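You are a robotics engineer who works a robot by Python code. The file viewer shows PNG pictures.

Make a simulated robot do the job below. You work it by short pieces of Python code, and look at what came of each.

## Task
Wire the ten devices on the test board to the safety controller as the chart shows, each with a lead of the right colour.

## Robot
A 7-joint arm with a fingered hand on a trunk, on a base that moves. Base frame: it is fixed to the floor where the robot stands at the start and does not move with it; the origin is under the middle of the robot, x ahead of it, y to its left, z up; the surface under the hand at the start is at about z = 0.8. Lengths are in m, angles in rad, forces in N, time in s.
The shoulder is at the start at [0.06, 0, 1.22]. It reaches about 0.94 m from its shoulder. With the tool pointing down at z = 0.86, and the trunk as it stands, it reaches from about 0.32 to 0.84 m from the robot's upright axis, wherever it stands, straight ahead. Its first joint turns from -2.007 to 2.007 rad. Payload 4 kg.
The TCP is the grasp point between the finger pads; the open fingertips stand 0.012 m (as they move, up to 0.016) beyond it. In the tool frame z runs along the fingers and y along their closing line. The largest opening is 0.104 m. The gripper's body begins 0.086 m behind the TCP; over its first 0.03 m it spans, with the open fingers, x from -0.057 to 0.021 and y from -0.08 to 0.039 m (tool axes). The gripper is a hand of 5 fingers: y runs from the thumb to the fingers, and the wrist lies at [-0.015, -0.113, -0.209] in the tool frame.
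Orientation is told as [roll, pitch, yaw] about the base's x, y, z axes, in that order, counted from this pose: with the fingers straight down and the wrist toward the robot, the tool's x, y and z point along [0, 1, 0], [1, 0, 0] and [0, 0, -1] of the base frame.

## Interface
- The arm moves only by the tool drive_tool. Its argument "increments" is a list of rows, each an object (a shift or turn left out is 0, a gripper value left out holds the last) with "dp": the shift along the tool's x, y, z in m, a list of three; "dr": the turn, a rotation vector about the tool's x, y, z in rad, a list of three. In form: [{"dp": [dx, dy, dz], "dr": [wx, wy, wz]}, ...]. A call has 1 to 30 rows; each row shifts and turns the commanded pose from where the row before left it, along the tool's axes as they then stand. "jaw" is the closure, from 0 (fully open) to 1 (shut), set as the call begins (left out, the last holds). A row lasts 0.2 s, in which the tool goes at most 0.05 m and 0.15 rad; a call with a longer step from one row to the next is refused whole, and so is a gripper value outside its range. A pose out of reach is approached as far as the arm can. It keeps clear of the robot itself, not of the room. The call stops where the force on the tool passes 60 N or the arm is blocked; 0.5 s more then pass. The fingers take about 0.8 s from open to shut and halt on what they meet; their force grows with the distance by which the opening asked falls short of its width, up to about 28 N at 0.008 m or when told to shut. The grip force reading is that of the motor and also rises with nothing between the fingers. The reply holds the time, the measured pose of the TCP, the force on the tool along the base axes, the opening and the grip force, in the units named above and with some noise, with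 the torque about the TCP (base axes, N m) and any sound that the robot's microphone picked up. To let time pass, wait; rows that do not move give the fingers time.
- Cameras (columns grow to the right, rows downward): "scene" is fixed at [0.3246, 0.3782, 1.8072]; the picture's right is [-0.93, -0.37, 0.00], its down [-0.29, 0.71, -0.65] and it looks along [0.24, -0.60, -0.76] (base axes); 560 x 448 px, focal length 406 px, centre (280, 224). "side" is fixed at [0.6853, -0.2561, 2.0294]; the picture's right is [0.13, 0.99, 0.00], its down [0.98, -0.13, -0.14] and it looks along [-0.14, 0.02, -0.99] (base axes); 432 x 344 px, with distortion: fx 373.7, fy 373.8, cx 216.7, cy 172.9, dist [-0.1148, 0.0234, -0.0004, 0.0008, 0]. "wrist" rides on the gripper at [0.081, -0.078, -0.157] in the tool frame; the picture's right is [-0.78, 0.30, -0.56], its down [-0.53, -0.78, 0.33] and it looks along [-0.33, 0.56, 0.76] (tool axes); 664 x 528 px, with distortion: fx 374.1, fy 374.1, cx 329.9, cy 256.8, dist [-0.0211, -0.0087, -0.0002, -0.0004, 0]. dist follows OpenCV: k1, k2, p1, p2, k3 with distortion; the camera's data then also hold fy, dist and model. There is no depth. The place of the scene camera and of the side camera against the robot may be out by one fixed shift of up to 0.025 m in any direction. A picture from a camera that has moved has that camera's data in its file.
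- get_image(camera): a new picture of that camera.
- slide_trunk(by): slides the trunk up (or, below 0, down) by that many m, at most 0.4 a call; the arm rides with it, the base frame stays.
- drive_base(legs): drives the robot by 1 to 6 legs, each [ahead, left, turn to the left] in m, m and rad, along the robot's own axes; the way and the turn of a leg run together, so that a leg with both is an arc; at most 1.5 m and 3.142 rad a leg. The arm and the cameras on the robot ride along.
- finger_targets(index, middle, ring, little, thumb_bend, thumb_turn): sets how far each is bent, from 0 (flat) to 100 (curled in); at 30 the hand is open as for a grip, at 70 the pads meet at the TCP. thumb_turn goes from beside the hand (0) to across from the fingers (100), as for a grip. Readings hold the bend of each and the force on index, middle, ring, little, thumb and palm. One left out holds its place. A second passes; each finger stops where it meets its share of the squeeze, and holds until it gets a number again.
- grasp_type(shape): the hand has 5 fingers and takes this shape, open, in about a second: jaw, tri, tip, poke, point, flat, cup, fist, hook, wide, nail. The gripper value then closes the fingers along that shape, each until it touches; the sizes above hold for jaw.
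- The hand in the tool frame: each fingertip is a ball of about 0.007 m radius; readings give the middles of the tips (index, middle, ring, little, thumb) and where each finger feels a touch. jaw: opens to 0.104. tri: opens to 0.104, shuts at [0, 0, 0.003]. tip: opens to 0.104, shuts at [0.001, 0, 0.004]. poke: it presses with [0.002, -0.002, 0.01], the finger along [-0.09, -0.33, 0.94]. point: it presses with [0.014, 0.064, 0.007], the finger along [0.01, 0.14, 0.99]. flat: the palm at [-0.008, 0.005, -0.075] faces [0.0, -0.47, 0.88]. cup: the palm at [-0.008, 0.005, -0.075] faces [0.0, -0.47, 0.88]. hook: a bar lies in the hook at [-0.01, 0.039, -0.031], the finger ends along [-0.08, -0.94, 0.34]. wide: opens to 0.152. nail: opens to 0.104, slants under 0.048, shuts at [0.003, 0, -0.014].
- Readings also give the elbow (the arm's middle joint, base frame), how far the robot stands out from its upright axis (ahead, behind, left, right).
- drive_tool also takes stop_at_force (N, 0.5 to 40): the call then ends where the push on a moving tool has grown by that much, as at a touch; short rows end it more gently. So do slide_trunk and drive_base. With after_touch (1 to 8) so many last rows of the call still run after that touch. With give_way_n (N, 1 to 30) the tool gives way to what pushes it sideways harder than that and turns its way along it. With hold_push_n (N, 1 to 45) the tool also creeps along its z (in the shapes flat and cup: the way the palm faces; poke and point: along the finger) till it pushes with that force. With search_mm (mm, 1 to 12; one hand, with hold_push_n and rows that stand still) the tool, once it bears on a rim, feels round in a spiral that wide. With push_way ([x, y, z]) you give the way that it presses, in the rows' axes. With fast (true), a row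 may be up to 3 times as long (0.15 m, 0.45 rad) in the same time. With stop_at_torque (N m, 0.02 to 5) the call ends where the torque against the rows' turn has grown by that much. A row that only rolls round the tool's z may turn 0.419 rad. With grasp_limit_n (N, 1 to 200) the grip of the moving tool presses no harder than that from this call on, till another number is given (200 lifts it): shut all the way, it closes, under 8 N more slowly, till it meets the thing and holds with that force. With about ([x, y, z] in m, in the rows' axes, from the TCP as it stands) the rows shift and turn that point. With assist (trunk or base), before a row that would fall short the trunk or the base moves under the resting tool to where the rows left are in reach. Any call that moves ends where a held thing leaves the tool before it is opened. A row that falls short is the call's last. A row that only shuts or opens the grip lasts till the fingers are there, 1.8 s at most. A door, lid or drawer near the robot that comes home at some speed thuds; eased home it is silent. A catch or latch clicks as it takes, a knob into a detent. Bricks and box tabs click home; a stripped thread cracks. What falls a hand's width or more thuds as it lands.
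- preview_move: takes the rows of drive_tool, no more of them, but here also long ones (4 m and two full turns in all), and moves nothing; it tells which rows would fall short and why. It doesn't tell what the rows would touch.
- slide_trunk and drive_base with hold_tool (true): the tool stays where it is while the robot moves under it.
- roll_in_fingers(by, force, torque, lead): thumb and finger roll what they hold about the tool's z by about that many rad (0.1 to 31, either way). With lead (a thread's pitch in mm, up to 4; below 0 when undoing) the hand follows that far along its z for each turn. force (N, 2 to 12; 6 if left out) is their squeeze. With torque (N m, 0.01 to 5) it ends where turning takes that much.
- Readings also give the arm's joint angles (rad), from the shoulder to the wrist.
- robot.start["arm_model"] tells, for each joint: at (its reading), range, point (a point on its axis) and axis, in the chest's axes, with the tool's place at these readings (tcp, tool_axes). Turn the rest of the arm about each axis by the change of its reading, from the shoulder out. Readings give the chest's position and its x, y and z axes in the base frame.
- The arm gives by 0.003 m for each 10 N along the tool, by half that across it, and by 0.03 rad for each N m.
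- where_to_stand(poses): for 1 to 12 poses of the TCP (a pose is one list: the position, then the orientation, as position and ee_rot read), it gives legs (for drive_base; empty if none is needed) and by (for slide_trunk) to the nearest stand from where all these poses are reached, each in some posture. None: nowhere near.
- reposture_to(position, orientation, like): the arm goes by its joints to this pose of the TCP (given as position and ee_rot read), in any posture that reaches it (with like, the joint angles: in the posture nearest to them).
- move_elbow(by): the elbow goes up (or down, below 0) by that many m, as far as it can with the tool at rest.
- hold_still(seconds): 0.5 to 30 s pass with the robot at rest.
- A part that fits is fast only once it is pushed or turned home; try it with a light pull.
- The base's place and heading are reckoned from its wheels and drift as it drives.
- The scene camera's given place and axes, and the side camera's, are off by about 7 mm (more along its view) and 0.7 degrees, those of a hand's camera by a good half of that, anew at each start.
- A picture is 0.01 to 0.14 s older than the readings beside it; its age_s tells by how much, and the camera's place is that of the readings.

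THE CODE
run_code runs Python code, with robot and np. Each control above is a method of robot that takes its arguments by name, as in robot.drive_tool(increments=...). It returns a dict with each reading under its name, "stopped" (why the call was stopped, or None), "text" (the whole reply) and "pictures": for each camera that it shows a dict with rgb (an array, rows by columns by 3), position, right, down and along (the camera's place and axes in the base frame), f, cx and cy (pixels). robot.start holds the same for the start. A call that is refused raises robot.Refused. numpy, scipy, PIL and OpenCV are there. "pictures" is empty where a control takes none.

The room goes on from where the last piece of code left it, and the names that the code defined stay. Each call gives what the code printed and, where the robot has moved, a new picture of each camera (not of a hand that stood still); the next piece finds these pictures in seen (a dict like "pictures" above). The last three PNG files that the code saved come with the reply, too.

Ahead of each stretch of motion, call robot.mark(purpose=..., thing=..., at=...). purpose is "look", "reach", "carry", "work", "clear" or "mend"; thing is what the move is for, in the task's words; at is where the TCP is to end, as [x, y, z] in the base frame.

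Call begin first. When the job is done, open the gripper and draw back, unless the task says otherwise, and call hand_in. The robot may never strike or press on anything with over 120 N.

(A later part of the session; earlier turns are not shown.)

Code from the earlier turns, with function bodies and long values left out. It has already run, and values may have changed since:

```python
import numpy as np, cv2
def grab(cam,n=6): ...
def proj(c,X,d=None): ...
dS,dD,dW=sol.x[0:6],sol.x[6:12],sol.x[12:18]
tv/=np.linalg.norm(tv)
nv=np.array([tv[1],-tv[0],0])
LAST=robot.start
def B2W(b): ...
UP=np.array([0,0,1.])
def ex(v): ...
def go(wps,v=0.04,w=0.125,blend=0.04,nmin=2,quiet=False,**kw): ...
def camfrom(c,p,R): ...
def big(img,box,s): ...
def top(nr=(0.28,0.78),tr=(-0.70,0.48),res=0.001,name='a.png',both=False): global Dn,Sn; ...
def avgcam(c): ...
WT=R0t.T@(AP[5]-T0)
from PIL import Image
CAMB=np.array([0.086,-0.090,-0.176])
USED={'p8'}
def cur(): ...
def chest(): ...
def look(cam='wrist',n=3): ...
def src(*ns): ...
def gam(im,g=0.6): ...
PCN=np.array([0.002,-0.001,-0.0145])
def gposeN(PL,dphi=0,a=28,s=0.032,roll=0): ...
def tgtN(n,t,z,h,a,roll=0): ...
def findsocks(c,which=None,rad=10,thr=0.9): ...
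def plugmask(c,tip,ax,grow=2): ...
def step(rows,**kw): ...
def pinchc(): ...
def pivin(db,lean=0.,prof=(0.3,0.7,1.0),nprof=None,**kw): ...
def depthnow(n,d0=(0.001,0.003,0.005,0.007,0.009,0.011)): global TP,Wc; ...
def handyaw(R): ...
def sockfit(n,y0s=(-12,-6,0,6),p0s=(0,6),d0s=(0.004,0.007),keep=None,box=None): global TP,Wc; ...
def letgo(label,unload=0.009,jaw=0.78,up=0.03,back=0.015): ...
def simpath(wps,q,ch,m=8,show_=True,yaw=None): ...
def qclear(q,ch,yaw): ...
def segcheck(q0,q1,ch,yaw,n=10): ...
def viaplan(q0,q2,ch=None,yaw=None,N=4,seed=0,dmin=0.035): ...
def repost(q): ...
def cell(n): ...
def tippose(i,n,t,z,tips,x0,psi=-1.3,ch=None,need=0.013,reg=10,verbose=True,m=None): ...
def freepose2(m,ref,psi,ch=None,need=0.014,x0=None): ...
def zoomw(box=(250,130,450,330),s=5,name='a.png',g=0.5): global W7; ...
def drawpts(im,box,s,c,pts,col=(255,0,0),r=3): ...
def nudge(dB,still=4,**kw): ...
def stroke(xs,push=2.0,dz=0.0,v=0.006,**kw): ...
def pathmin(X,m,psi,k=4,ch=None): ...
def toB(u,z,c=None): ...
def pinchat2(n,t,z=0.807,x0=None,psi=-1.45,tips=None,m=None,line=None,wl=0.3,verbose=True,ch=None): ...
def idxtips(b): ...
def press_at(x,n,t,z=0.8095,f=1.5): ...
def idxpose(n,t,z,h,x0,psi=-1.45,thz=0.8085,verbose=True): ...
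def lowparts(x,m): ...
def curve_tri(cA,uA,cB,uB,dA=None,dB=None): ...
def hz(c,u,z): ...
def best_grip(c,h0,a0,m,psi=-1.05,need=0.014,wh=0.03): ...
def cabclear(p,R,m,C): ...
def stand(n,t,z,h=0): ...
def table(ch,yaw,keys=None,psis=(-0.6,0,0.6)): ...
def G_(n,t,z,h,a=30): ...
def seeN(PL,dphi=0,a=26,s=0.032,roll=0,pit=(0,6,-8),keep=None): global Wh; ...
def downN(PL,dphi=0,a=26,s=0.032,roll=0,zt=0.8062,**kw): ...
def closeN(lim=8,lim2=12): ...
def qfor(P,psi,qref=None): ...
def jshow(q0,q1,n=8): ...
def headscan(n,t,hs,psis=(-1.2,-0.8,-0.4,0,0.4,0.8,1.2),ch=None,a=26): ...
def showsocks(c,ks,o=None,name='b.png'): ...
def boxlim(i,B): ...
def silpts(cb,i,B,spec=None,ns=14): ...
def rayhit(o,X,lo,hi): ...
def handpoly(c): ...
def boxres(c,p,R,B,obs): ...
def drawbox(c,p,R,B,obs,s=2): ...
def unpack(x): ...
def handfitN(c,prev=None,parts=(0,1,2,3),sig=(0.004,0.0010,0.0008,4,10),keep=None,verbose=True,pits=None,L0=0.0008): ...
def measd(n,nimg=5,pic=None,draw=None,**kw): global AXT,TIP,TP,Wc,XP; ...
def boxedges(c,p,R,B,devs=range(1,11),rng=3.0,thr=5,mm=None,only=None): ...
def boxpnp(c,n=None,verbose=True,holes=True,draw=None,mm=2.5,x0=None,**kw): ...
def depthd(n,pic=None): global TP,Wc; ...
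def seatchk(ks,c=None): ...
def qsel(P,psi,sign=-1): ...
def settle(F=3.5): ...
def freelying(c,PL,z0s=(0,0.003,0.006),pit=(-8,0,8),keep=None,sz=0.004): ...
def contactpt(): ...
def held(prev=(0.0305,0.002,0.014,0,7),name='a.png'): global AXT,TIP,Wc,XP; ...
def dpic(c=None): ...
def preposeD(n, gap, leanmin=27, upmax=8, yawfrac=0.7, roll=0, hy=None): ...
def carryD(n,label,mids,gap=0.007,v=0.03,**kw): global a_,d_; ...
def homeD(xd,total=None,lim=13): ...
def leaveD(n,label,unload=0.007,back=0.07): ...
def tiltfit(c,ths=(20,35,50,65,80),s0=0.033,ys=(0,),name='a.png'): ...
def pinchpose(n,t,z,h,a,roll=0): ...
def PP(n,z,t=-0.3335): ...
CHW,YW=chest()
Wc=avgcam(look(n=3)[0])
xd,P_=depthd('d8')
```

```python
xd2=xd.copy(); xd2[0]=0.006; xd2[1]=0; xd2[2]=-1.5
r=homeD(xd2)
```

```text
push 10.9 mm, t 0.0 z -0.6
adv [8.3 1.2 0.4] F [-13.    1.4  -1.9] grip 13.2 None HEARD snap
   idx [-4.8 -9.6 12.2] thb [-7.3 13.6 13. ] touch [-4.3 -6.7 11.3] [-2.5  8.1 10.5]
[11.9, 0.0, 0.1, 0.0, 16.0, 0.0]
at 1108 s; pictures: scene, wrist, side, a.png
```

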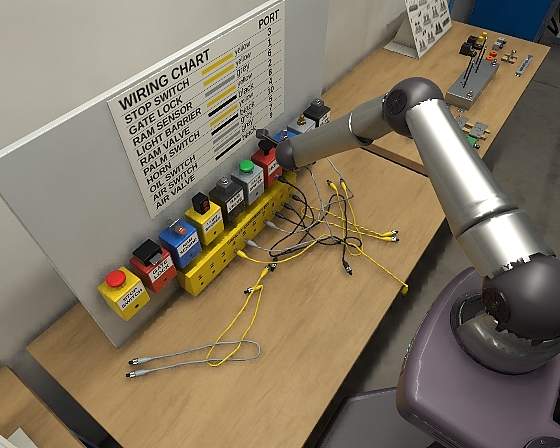

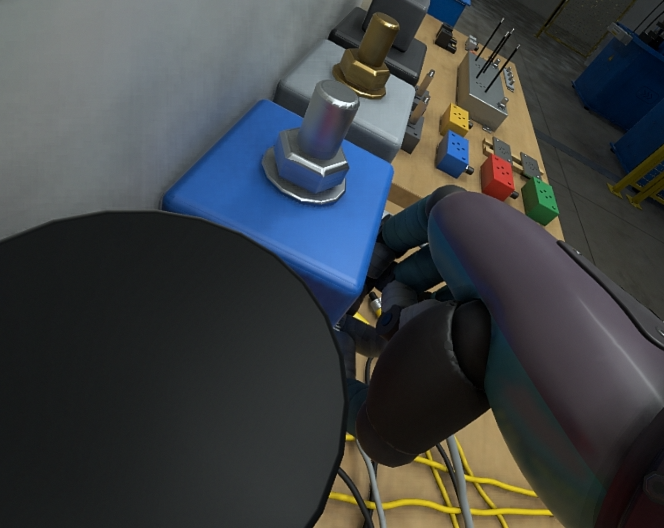

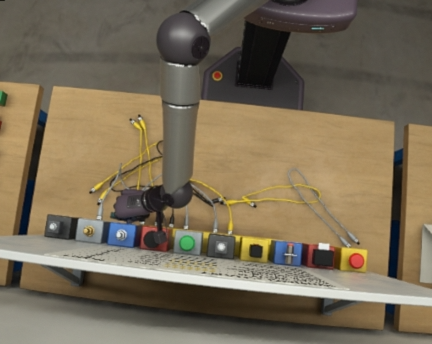

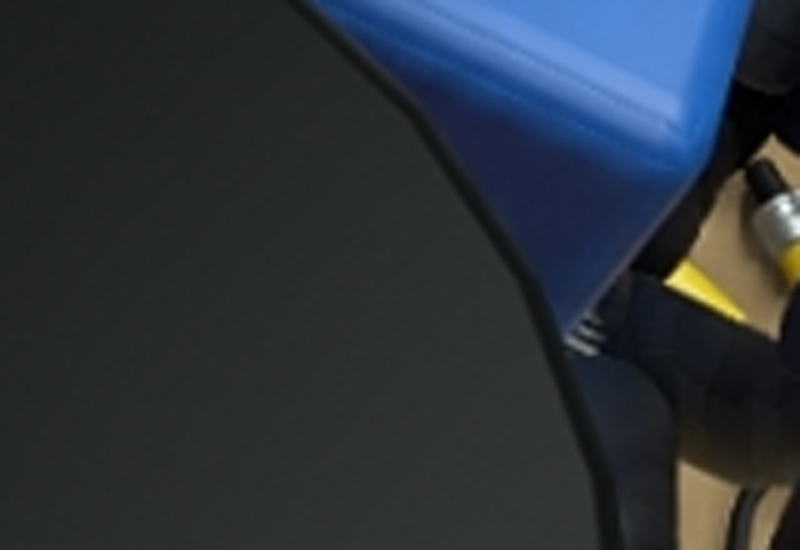

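```python
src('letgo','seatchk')
USED.add('d8'); r=letgo('grey lead plug in OIL SWITCH',unload=0.007,jaw=0.80); print(r['finger forces'],r['ft_force']); p,R=cur()
R2=R@ex(np.array([0,np.radians(10),0]))
r=go([(p+UP*0.026-nv*0.010,R),(p+UP*0.055-nv*0.07+tv*0.01,R2)],v=0.025,blend=0.015); seatchk(['d8'])
```

```text
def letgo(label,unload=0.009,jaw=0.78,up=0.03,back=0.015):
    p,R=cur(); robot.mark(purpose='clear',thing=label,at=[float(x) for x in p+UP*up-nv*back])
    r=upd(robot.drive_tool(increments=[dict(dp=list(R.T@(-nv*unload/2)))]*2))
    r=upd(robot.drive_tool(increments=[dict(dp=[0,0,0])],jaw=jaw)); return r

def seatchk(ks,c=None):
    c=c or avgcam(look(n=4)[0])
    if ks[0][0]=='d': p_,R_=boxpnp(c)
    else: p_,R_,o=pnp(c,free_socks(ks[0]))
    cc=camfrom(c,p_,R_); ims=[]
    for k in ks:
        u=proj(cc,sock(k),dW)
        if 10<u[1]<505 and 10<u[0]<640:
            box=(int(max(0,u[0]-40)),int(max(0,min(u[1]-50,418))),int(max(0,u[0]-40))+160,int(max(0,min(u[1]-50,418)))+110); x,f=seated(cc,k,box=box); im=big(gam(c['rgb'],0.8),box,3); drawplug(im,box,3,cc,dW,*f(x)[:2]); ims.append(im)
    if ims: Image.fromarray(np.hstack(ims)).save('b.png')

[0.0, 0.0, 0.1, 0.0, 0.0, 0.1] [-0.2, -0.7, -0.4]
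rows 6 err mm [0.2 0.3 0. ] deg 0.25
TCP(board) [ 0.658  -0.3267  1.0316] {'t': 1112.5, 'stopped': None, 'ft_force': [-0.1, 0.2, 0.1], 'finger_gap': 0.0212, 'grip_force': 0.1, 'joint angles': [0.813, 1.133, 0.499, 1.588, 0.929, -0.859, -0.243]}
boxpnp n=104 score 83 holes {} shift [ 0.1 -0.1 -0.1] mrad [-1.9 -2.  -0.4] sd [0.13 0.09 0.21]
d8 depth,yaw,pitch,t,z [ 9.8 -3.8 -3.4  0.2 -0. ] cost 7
at 1112 s; pictures: scene, wrist, side, b.png
```

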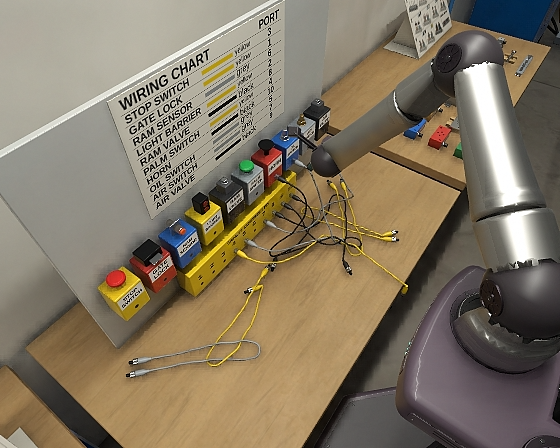

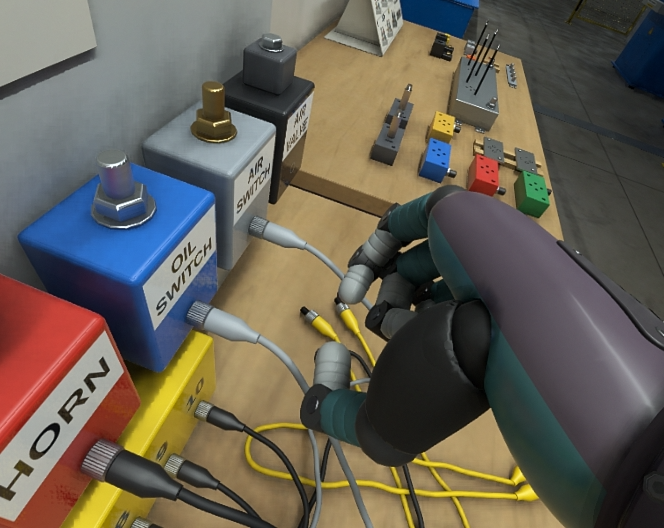

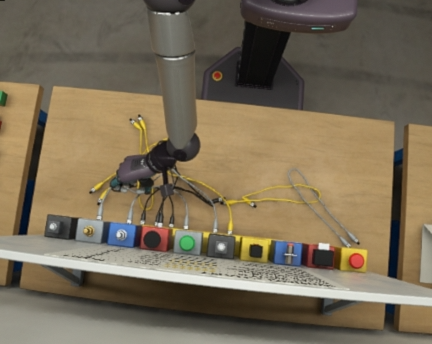

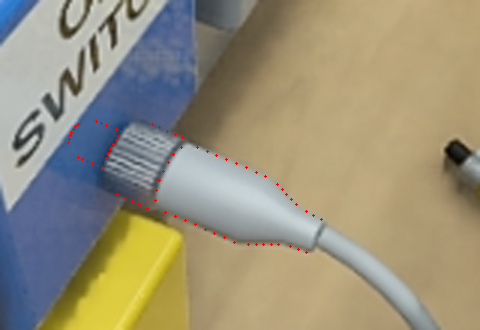

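```python
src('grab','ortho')
S=grab('scene',8)
Image.fromarray(big(S['rgb'],(230,150,420,310),6)).save('a.png')
c=avgcam(look(n=5)[0])
Image.fromarray(big(gam(c['rgb'],0.8),(150,280,560,528),3)).save('b.png')
top((0.28,0.78),(-0.62,0.12),0.0007,'c.png')
```

```text
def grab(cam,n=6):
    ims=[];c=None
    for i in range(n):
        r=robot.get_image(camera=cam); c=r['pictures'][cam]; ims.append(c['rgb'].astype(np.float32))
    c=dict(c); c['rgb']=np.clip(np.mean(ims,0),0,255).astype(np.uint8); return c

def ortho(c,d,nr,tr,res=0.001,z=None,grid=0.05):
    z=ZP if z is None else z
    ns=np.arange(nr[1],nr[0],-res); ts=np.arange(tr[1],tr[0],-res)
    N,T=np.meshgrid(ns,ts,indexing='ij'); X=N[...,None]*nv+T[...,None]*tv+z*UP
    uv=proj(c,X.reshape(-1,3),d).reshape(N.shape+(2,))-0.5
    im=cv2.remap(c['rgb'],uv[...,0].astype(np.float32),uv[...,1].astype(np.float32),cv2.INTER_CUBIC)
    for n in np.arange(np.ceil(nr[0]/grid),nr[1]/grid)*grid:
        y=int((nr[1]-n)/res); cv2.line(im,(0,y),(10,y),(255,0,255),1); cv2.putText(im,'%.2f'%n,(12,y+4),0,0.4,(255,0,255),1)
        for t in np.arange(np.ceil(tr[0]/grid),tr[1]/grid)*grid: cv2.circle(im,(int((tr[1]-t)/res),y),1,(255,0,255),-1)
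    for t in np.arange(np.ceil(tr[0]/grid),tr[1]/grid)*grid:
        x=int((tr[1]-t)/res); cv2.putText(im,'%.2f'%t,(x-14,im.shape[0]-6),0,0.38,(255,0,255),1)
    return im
at 1112 s; pictures: a.png, b.png, c.png
```

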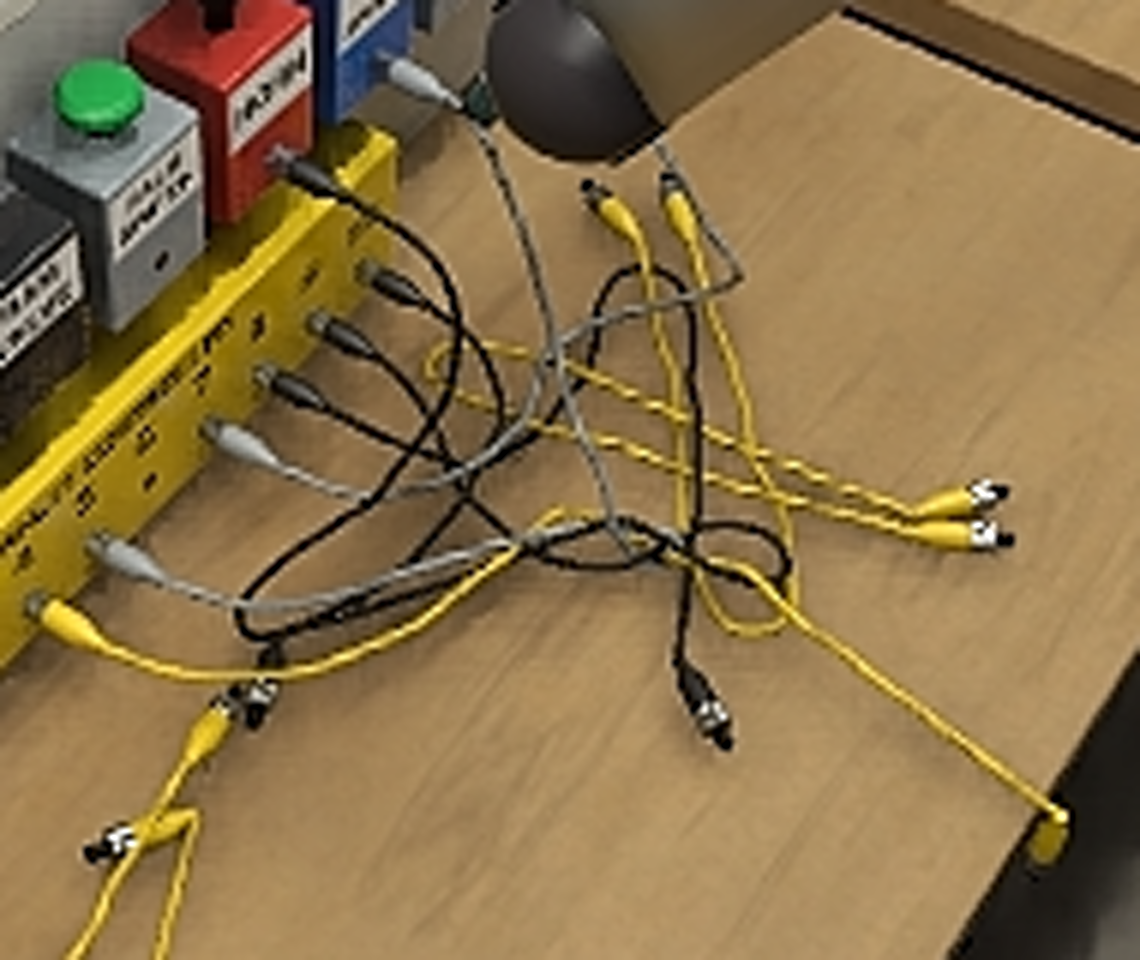

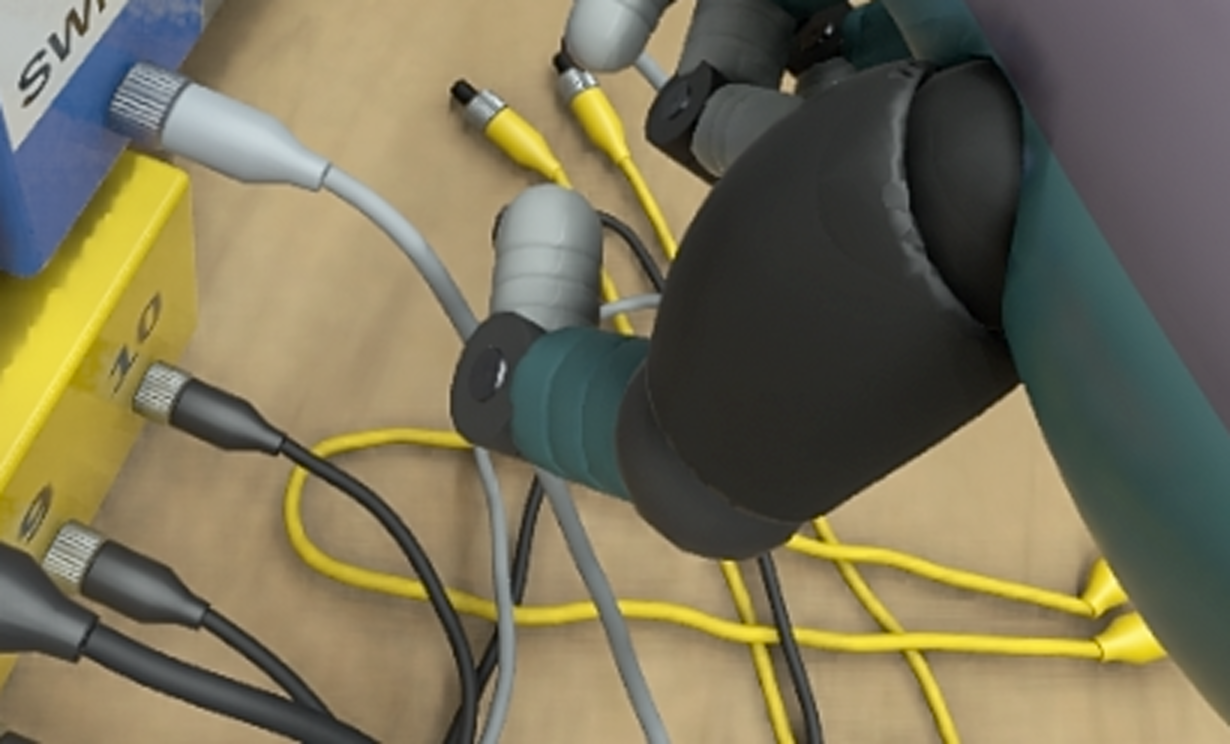

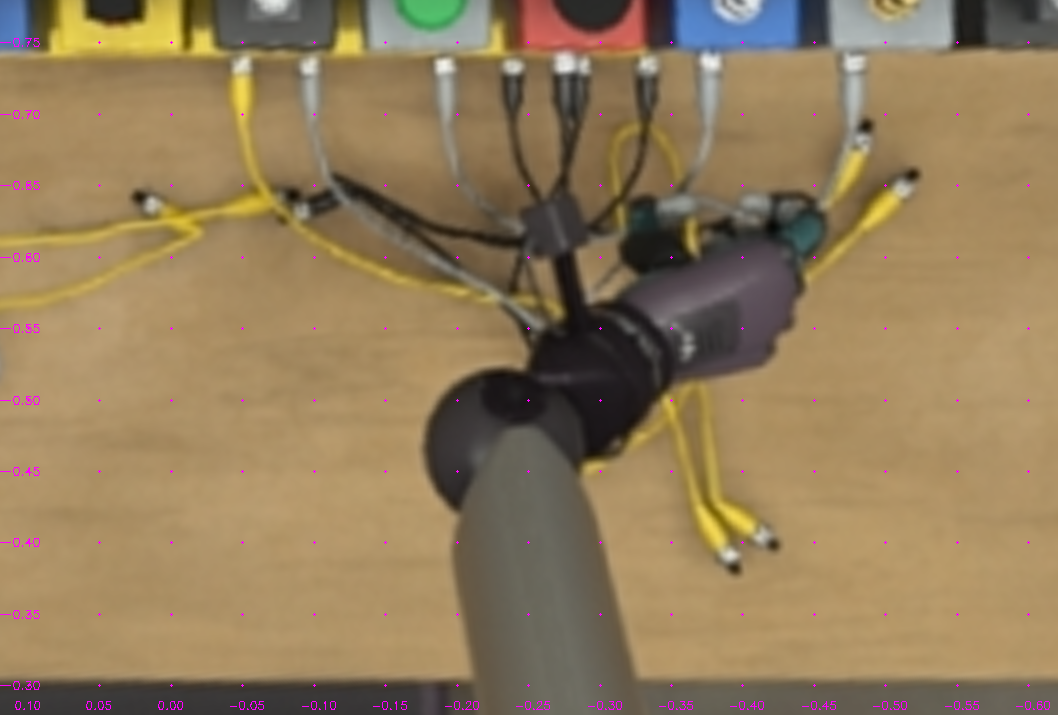

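```python
top((0.42,0.80),(-0.15,0.48),0.0006,'a.png',both=True)
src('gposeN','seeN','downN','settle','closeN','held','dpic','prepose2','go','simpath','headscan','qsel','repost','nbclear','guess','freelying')
```

```text
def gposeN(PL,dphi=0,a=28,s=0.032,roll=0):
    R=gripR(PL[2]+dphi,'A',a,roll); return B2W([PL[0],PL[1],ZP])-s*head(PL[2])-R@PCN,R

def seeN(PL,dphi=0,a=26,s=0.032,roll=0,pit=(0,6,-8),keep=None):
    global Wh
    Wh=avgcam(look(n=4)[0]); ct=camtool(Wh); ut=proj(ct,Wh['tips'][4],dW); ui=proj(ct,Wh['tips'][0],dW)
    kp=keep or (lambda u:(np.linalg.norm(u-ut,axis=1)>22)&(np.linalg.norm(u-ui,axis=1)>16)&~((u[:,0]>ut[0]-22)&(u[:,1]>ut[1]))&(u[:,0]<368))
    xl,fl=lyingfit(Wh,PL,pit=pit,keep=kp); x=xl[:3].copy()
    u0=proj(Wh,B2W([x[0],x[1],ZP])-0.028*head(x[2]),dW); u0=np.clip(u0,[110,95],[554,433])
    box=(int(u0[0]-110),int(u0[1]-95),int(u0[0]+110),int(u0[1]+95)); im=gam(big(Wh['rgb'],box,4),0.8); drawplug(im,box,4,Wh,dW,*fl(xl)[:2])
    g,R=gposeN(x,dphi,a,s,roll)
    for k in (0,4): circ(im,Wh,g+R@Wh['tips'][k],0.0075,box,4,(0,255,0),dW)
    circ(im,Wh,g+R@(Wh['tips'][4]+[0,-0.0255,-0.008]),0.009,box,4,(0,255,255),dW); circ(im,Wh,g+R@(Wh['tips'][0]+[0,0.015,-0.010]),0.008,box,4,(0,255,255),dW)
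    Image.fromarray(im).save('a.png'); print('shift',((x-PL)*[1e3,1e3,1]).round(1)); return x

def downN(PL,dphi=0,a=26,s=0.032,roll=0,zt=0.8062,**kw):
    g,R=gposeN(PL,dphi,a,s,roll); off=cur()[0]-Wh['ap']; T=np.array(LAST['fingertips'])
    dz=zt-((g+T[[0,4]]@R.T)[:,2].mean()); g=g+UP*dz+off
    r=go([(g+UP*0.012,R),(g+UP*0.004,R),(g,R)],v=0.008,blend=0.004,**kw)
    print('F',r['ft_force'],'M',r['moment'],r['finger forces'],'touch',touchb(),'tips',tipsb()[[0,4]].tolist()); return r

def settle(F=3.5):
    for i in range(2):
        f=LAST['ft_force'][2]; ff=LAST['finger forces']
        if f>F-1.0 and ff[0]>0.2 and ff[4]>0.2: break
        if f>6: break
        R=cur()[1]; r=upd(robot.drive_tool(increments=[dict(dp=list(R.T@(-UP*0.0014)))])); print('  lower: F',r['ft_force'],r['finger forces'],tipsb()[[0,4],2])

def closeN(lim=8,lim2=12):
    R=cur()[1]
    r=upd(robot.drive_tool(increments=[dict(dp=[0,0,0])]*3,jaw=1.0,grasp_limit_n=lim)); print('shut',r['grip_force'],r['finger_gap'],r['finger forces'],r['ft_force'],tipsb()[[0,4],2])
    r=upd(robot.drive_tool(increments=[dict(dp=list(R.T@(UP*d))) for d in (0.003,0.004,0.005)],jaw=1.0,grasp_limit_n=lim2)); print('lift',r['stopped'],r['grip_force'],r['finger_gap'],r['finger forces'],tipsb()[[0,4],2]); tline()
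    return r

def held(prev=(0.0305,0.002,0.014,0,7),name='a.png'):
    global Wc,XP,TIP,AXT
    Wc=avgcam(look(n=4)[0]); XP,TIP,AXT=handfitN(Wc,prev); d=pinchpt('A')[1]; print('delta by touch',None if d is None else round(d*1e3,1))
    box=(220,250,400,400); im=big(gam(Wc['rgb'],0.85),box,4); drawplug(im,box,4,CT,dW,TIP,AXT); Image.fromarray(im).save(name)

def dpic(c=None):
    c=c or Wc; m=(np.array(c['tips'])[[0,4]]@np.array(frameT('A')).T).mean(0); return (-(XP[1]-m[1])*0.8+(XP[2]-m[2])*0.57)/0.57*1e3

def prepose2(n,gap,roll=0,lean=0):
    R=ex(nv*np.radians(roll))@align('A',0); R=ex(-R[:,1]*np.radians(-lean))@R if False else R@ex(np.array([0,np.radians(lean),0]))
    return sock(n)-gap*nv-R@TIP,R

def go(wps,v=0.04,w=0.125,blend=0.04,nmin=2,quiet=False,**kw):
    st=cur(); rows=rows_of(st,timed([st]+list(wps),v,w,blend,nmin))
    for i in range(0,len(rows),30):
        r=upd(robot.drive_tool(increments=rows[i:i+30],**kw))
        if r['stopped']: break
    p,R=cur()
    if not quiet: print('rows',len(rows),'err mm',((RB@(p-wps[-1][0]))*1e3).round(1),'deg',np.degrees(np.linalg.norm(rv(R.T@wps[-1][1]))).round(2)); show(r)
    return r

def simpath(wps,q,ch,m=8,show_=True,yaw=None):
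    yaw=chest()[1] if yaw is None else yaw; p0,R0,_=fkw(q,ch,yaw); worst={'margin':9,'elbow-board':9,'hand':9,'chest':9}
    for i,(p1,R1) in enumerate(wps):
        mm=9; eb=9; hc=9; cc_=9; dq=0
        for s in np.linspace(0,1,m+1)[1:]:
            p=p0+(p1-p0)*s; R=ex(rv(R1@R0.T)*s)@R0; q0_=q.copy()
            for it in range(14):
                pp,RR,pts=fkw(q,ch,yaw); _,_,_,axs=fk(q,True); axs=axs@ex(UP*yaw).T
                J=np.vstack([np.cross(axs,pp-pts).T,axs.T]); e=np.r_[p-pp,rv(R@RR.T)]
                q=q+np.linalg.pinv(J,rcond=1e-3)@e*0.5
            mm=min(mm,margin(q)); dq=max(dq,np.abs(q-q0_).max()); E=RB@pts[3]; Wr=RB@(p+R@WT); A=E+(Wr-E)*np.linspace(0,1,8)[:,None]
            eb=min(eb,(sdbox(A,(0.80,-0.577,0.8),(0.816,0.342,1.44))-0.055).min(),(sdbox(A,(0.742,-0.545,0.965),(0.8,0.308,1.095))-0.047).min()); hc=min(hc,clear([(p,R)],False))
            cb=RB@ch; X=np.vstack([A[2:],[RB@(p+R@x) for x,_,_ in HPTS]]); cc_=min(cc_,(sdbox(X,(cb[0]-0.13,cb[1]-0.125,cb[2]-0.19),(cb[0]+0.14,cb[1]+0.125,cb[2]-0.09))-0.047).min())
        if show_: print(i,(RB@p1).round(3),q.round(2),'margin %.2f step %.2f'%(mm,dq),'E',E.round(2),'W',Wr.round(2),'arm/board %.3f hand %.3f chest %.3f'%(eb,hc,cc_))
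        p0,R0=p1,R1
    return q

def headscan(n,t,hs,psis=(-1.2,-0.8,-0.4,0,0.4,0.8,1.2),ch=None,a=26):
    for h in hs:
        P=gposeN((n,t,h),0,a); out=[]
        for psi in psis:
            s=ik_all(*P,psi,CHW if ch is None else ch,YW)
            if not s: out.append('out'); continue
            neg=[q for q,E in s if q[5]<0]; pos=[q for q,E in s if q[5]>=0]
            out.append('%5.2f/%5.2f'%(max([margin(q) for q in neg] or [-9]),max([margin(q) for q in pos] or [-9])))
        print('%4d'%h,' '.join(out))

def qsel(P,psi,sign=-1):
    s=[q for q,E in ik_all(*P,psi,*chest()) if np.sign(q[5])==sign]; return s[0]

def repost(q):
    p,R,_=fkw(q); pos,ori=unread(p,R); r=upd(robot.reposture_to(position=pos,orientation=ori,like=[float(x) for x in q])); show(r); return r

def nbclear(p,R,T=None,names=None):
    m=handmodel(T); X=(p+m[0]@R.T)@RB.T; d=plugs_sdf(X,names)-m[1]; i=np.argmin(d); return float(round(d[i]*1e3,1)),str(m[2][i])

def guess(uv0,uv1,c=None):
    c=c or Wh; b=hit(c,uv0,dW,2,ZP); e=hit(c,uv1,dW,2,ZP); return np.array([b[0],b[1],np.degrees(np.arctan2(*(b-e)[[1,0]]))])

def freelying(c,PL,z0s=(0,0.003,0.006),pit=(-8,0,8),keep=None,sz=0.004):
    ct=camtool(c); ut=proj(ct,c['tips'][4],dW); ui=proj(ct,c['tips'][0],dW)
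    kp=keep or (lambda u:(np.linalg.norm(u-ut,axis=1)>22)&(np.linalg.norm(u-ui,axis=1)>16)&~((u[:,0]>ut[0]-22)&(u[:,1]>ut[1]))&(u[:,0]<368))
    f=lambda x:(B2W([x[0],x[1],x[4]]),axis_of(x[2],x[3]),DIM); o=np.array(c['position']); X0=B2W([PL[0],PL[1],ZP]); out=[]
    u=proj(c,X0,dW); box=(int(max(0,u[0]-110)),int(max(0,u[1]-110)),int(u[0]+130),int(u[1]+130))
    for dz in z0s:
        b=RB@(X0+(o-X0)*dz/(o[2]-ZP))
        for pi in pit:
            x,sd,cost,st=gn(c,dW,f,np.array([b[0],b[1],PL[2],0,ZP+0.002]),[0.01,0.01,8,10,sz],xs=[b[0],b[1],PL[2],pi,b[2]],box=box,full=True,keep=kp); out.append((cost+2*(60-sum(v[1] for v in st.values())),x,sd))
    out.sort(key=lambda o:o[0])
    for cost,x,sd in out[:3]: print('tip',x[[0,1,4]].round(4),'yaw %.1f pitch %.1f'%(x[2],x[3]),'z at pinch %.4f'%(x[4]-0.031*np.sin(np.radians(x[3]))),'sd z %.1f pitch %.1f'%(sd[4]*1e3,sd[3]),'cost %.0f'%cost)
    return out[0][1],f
at 1112 s; pictures: a.png
```

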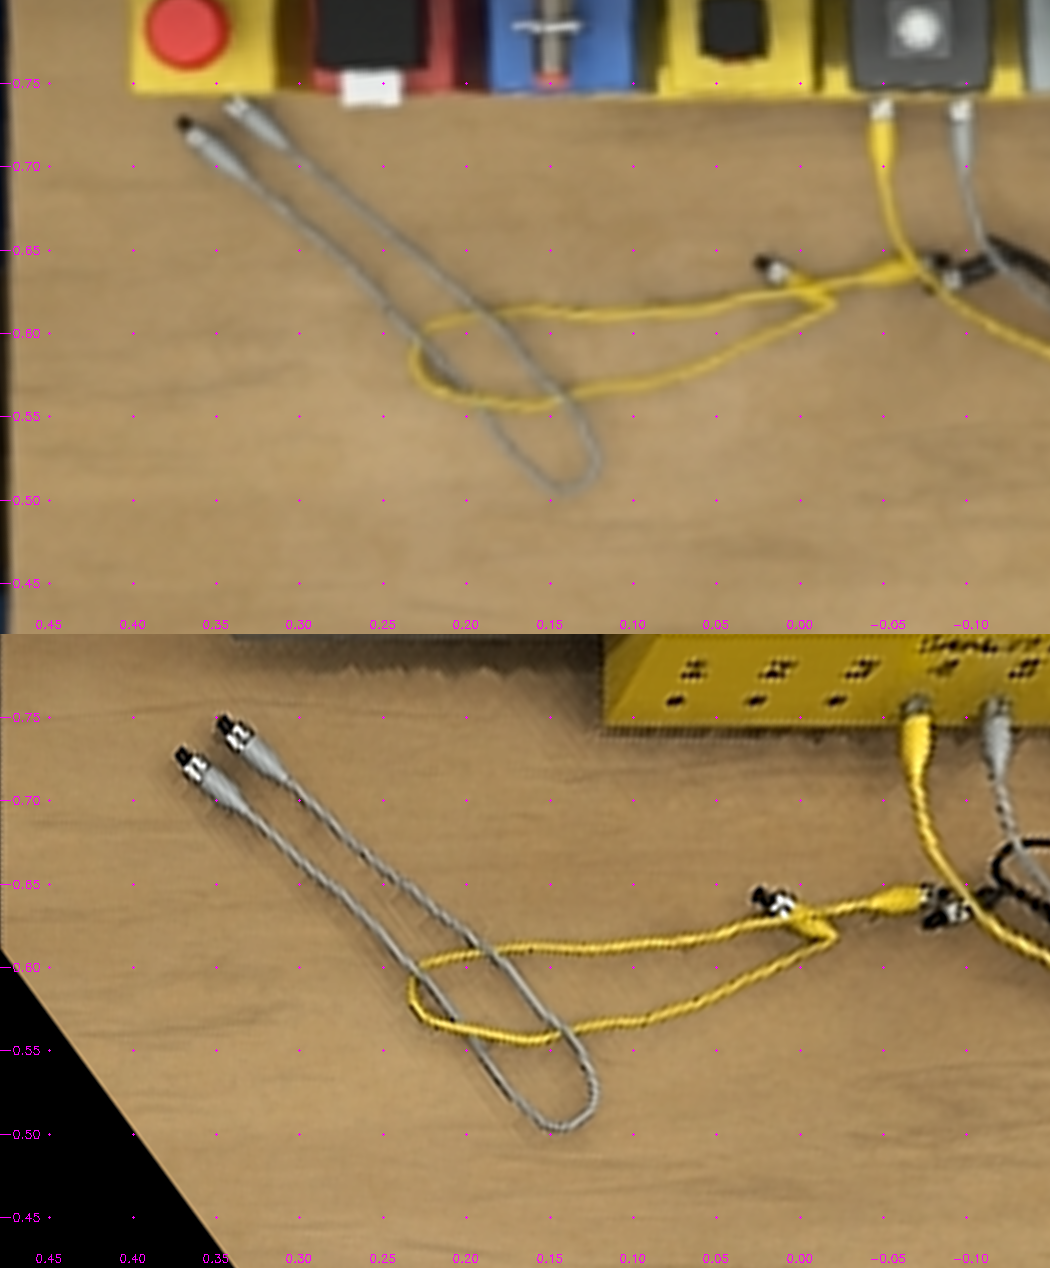

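```python
print(chest(),CHW,YW); print([ (j['range']) for j in robot.start['arm_model']['joints']] if 'joints' in robot.start['arm_model'] else robot.start['arm_model'].keys())
for nt in ((0.37,-0.26),(0.44,-0.205)):
    print(nt); headscan(*nt,(-180,-150,-120,-90,-60,0,60,90,120,140,160),ch=chest()[0])
```

```text
(array([6.2440e-02, 8.2693e-04, 1.3229e+00]), -0.24143765296993902) [6.3340e-02 2.2693e-04 1.3158e+00] -0.24143765296993902
dict_keys(['at', 'range', 'point', 'axis', 'slides', 'tcp', 'tool_axes'])
(0.37, -0.26)
-180  0.34/ 0.34  0.48/ 0.43  0.29/ 0.54 -0.10/ 0.64 -0.05/ 0.63  0.34/ 0.57  0.46/ 0.46
-150  0.47/ 0.04  0.44/ 0.15  0.05/ 0.30 -0.20/ 0.48  0.20/ 0.66  0.56/ 0.56  0.40/ 0.40
-120  0.65/ 0.02  0.24/-0.13 -0.20/ 0.11  0.10/ 0.36  0.52/ 0.56  0.62/ 0.62  0.40/ 0.40
 -90  0.57/ 0.35  0.05/ 0.03  0.01/ 0.10  0.54/ 0.42  0.94/ 0.59  0.68/ 0.64  0.41/ 0.41
 -60  0.66/ 0.76  0.07/ 0.02  0.93/ 0.65  0.94/ 0.75  0.94/ 0.71  0.67/ 0.60  0.41/ 0.41
   0  0.73/ 0.02  0.73/-0.03  0.73/-0.11  0.73/-0.21  0.67/-0.25  0.36/-0.14  0.05/-0.06
  60  0.53/ 0.37  0.73/ 0.61  0.91/ 0.65  0.63/ 0.53  0.35/ 0.35  0.09/ 0.09 -0.14/-0.14
  90  0.46/ 0.46  0.69/ 0.69  0.93/ 0.78  0.70/ 0.70  0.39/ 0.46 -0.26/ 0.24  0.06/ 0.06
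 120  0.39/ 0.39  0.59/ 0.59  0.78/ 0.78  0.44/ 0.83 -0.02/ 0.64 -0.06/ 0.46  0.32/ 0.32
 140  0.35/ 0.35  0.52/ 0.52  0.64/ 0.68  0.24/ 0.79 -0.19/ 0.77  0.06/ 0.61  0.48/ 0.49
 160  0.33/ 0.33  0.48/ 0.48  0.46/ 0.60  0.06/ 0.68 -0.21/ 0.70  0.19/ 0.66  0.56/ 0.56
(0.44, -0.205)
-180  0.31/ 0.31  0.43/ 0.43  0.40/ 0.53  0.00/ 0.59 -0.16/ 0.60  0.23/ 0.56  0.48/ 0.48
-150  0.36/ 0.23  0.48/ 0.31  0.15/ 0.43 -0.25/ 0.57  0.08/ 0.57  0.47/ 0.50  0.38/ 0.38
-120  0.58/-0.13  0.31/ 0.00 -0.10/ 0.18 -0.04/ 0.38  0.37/ 0.56  0.55/ 0.55  0.38/ 0.38
 -90  0.57/ 0.19  0.12/-0.04 -0.17/ 0.05  0.31/ 0.33  0.73/ 0.52  0.64/ 0.61  0.40/ 0.40
 -60  0.54/ 0.53 -0.18/ 0.03  0.40/ 0.25  0.90/ 0.52  0.96/ 0.60  0.68/ 0.58  0.42/ 0.42
   0  0.76/ 0.12  0.76/ 0.19  0.76/ 0.18  0.76/ 0.11  0.76/ 0.01  0.71/-0.13  0.49/-0.28
  60  0.59/ 0.19  0.75/ 0.40  0.96/ 0.58  0.89/ 0.44  0.60/ 0.21  0.32/-0.14  0.08/-0.25
  90  0.51/ 0.51  0.72/ 0.72  0.97/ 0.78  0.91/ 0.79  0.66/ 0.66 -0.04/ 0.43  0.23/ 0.23
 120  0.43/ 0.43  0.63/ 0.63  0.84/ 0.84  0.59/ 0.99  0.12/ 0.81 -0.15/ 0.62  0.35/ 0.47
 140  0.38/ 0.38  0.55/ 0.55  0.71/ 0.71  0.35/ 0.84 -0.08/ 0.86 -0.03/ 0.78  0.41/ 0.66
 160  0.33/ 0.33  0.48/ 0.48  0.57/ 0.60  0.17/ 0.69 -0.24/ 0.71  0.10/ 0.70  0.50/ 0.62
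at 1112 s; pictures: none, as the robot has not moved
```

```python
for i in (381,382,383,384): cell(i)
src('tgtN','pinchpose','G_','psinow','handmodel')
print(np.array(LAST['fingertips']),PCN,WT,CAMB)
```

```text
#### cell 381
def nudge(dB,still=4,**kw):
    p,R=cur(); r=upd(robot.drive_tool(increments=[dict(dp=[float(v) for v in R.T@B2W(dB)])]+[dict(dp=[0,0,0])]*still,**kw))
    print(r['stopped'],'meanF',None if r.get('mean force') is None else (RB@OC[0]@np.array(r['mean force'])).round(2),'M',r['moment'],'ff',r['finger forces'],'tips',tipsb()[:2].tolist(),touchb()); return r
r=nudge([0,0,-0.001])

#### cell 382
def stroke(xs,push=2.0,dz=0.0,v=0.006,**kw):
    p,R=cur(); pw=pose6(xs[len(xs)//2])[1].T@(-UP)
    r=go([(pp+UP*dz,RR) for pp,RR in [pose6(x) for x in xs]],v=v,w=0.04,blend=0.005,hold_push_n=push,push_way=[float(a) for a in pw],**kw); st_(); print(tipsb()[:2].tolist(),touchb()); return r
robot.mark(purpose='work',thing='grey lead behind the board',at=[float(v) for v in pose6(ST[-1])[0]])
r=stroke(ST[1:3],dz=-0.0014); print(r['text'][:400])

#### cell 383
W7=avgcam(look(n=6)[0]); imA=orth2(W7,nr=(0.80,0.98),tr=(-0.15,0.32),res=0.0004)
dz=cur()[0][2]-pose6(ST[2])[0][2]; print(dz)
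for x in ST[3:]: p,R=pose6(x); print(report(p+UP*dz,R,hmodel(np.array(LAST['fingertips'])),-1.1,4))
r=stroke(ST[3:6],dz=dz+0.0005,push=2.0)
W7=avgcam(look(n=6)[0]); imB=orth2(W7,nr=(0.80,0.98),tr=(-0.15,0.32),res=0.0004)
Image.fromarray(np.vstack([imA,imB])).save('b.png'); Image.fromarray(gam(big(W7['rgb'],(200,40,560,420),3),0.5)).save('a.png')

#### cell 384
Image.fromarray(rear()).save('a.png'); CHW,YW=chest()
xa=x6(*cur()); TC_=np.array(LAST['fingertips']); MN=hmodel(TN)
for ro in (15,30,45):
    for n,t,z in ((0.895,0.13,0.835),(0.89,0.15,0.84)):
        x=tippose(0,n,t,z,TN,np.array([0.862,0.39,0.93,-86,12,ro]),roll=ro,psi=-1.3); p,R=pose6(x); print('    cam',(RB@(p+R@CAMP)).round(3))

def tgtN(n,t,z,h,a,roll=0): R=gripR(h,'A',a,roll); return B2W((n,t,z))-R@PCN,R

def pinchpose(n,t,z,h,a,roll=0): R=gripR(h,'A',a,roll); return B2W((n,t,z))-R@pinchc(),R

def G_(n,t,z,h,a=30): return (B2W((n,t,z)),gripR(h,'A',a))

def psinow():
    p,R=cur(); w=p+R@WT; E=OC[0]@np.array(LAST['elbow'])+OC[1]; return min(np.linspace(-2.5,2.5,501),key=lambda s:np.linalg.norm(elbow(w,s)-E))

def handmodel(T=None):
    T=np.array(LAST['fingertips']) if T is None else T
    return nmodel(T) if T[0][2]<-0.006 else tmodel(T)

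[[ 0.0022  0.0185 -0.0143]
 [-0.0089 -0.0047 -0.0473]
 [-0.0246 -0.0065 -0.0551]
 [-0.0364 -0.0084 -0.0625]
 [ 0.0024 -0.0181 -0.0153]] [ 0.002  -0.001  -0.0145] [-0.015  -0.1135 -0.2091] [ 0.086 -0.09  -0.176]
at 1112 s; pictures: none, as the robot has not moved
```

```python
p,R=cur()
wps=[tgtN(0.56,-0.30,1.02,0,22),tgtN(0.47,-0.22,0.95,0,20)]
q=simpath(wps,np.array(LAST['joint angles']),chest()[0])
P=wps[-1]; cc=camfrom(Wc,*P)
for X in ((0.54,-0.28,0.81),(0.47,-0.31,0.805),(0.63,-0.1,0.81),(0.44,-0.205,0.81),(0.3,-0.26,0.8)): print(X,proj(cc,B2W(X),dW).round())
robot.mark(purpose='reach',thing='last grey lead',at=[float(x) for x in gposeN((0.742,0.345,40),0,26)[0]])
r=go(wps,v=0.04,blend=0.04)
Wh=avgcam(look(n=6)[0]); Image.fromarray(big(gam(Wh['rgb'],0.8),(0,200,440,528),3)).save('a.png')
```

```text
0 [ 0.564 -0.301  1.006] [ 0.95  1.06  0.51  1.83  0.95 -0.78 -0.19] margin 0.82 step 0.03 E [ 0.3  -0.23  1.5 ] W [ 0.47 -0.19  1.19] arm/board 0.180 hand 0.098 chest 0.190
1 [ 0.473 -0.221  0.936] [ 0.94  1.23  0.48  2.08  0.68 -1.07  0.13] margin 0.57 step 0.05 E [ 0.32 -0.25  1.44] W [ 0.39 -0.11  1.13] arm/board 0.248 hand 0.160 chest 0.123
(0.54, -0.28, 0.81) [239. 288.]
(0.47, -0.31, 0.805) [323. 293.]
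(0.63, -0.1, 0.81) [-27. 478.]
(0.44, -0.205, 0.81) [320. 420.]
(0.3, -0.26, 0.8) [481. 414.]
rows 8 err mm [-0.3 -0.  -1. ] deg 0.24
TCP(board) [ 0.4728 -0.221   0.9347] {'t': 1114.5, 'stopped': None, 'ft_force': [0.0, 0.1, 0.2], 'finger_gap': 0.0212, 'grip_force': 0.1, 'joint angles': [0.939, 1.229, 0.475, 2.082, 0.672, -1.061, 0.136]}
at 1114 s; pictures: scene, wrist, side, a.png
```

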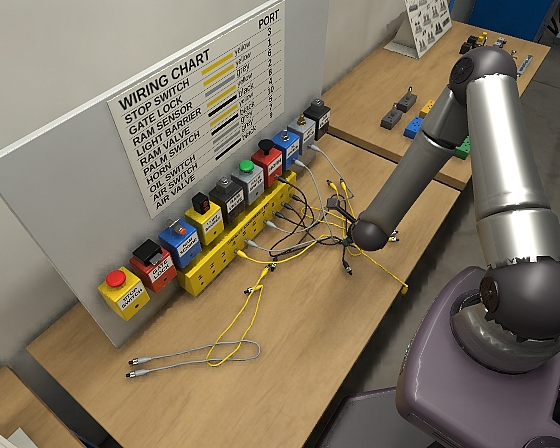

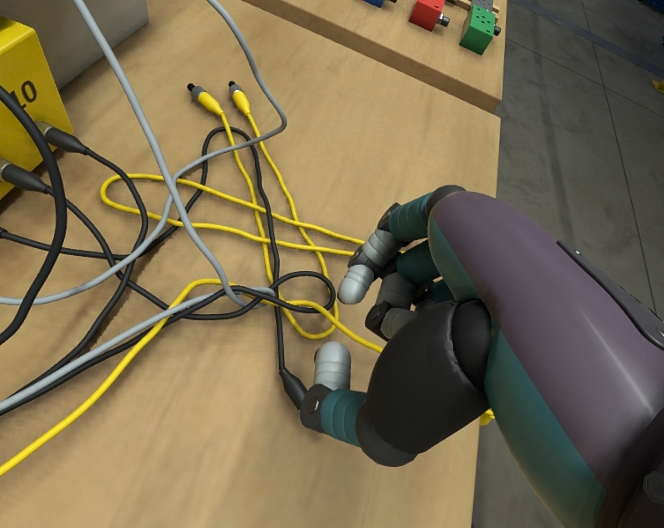

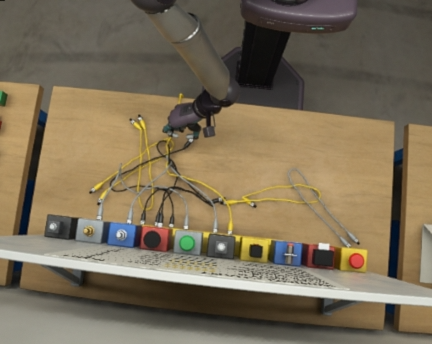

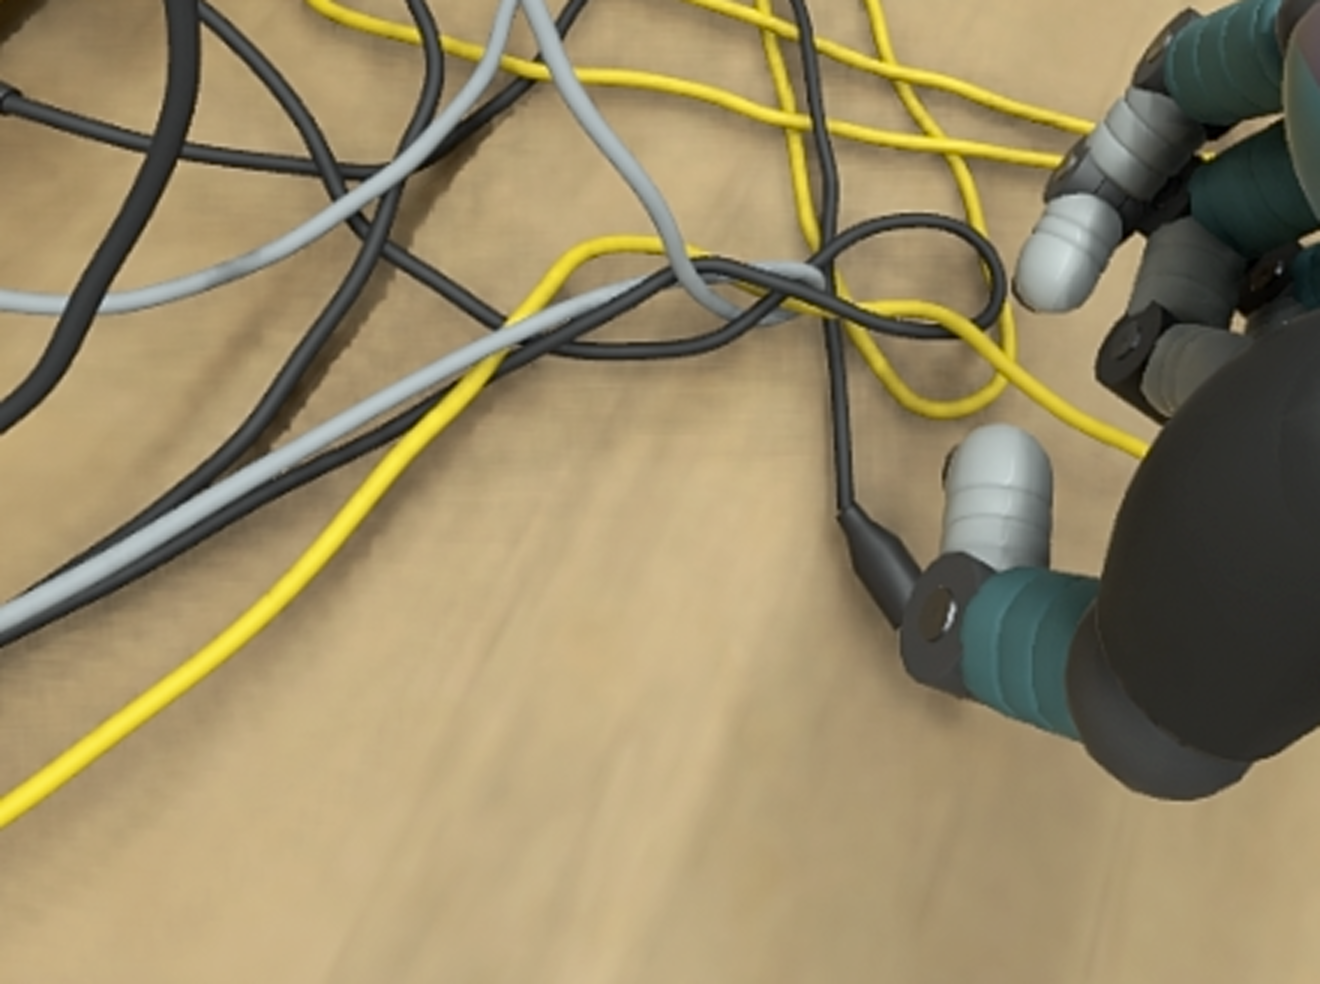

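```python
Image.fromarray(big(gam(Wh['rgb'],0.65),(150,255,350,350),7)).save('a.png')
Image.fromarray(big(gam(Wh['rgb'],0.65),(60,70,380,290),4)).save('b.png')
```

```text
at 1114 s; pictures: a.png, b.png
```

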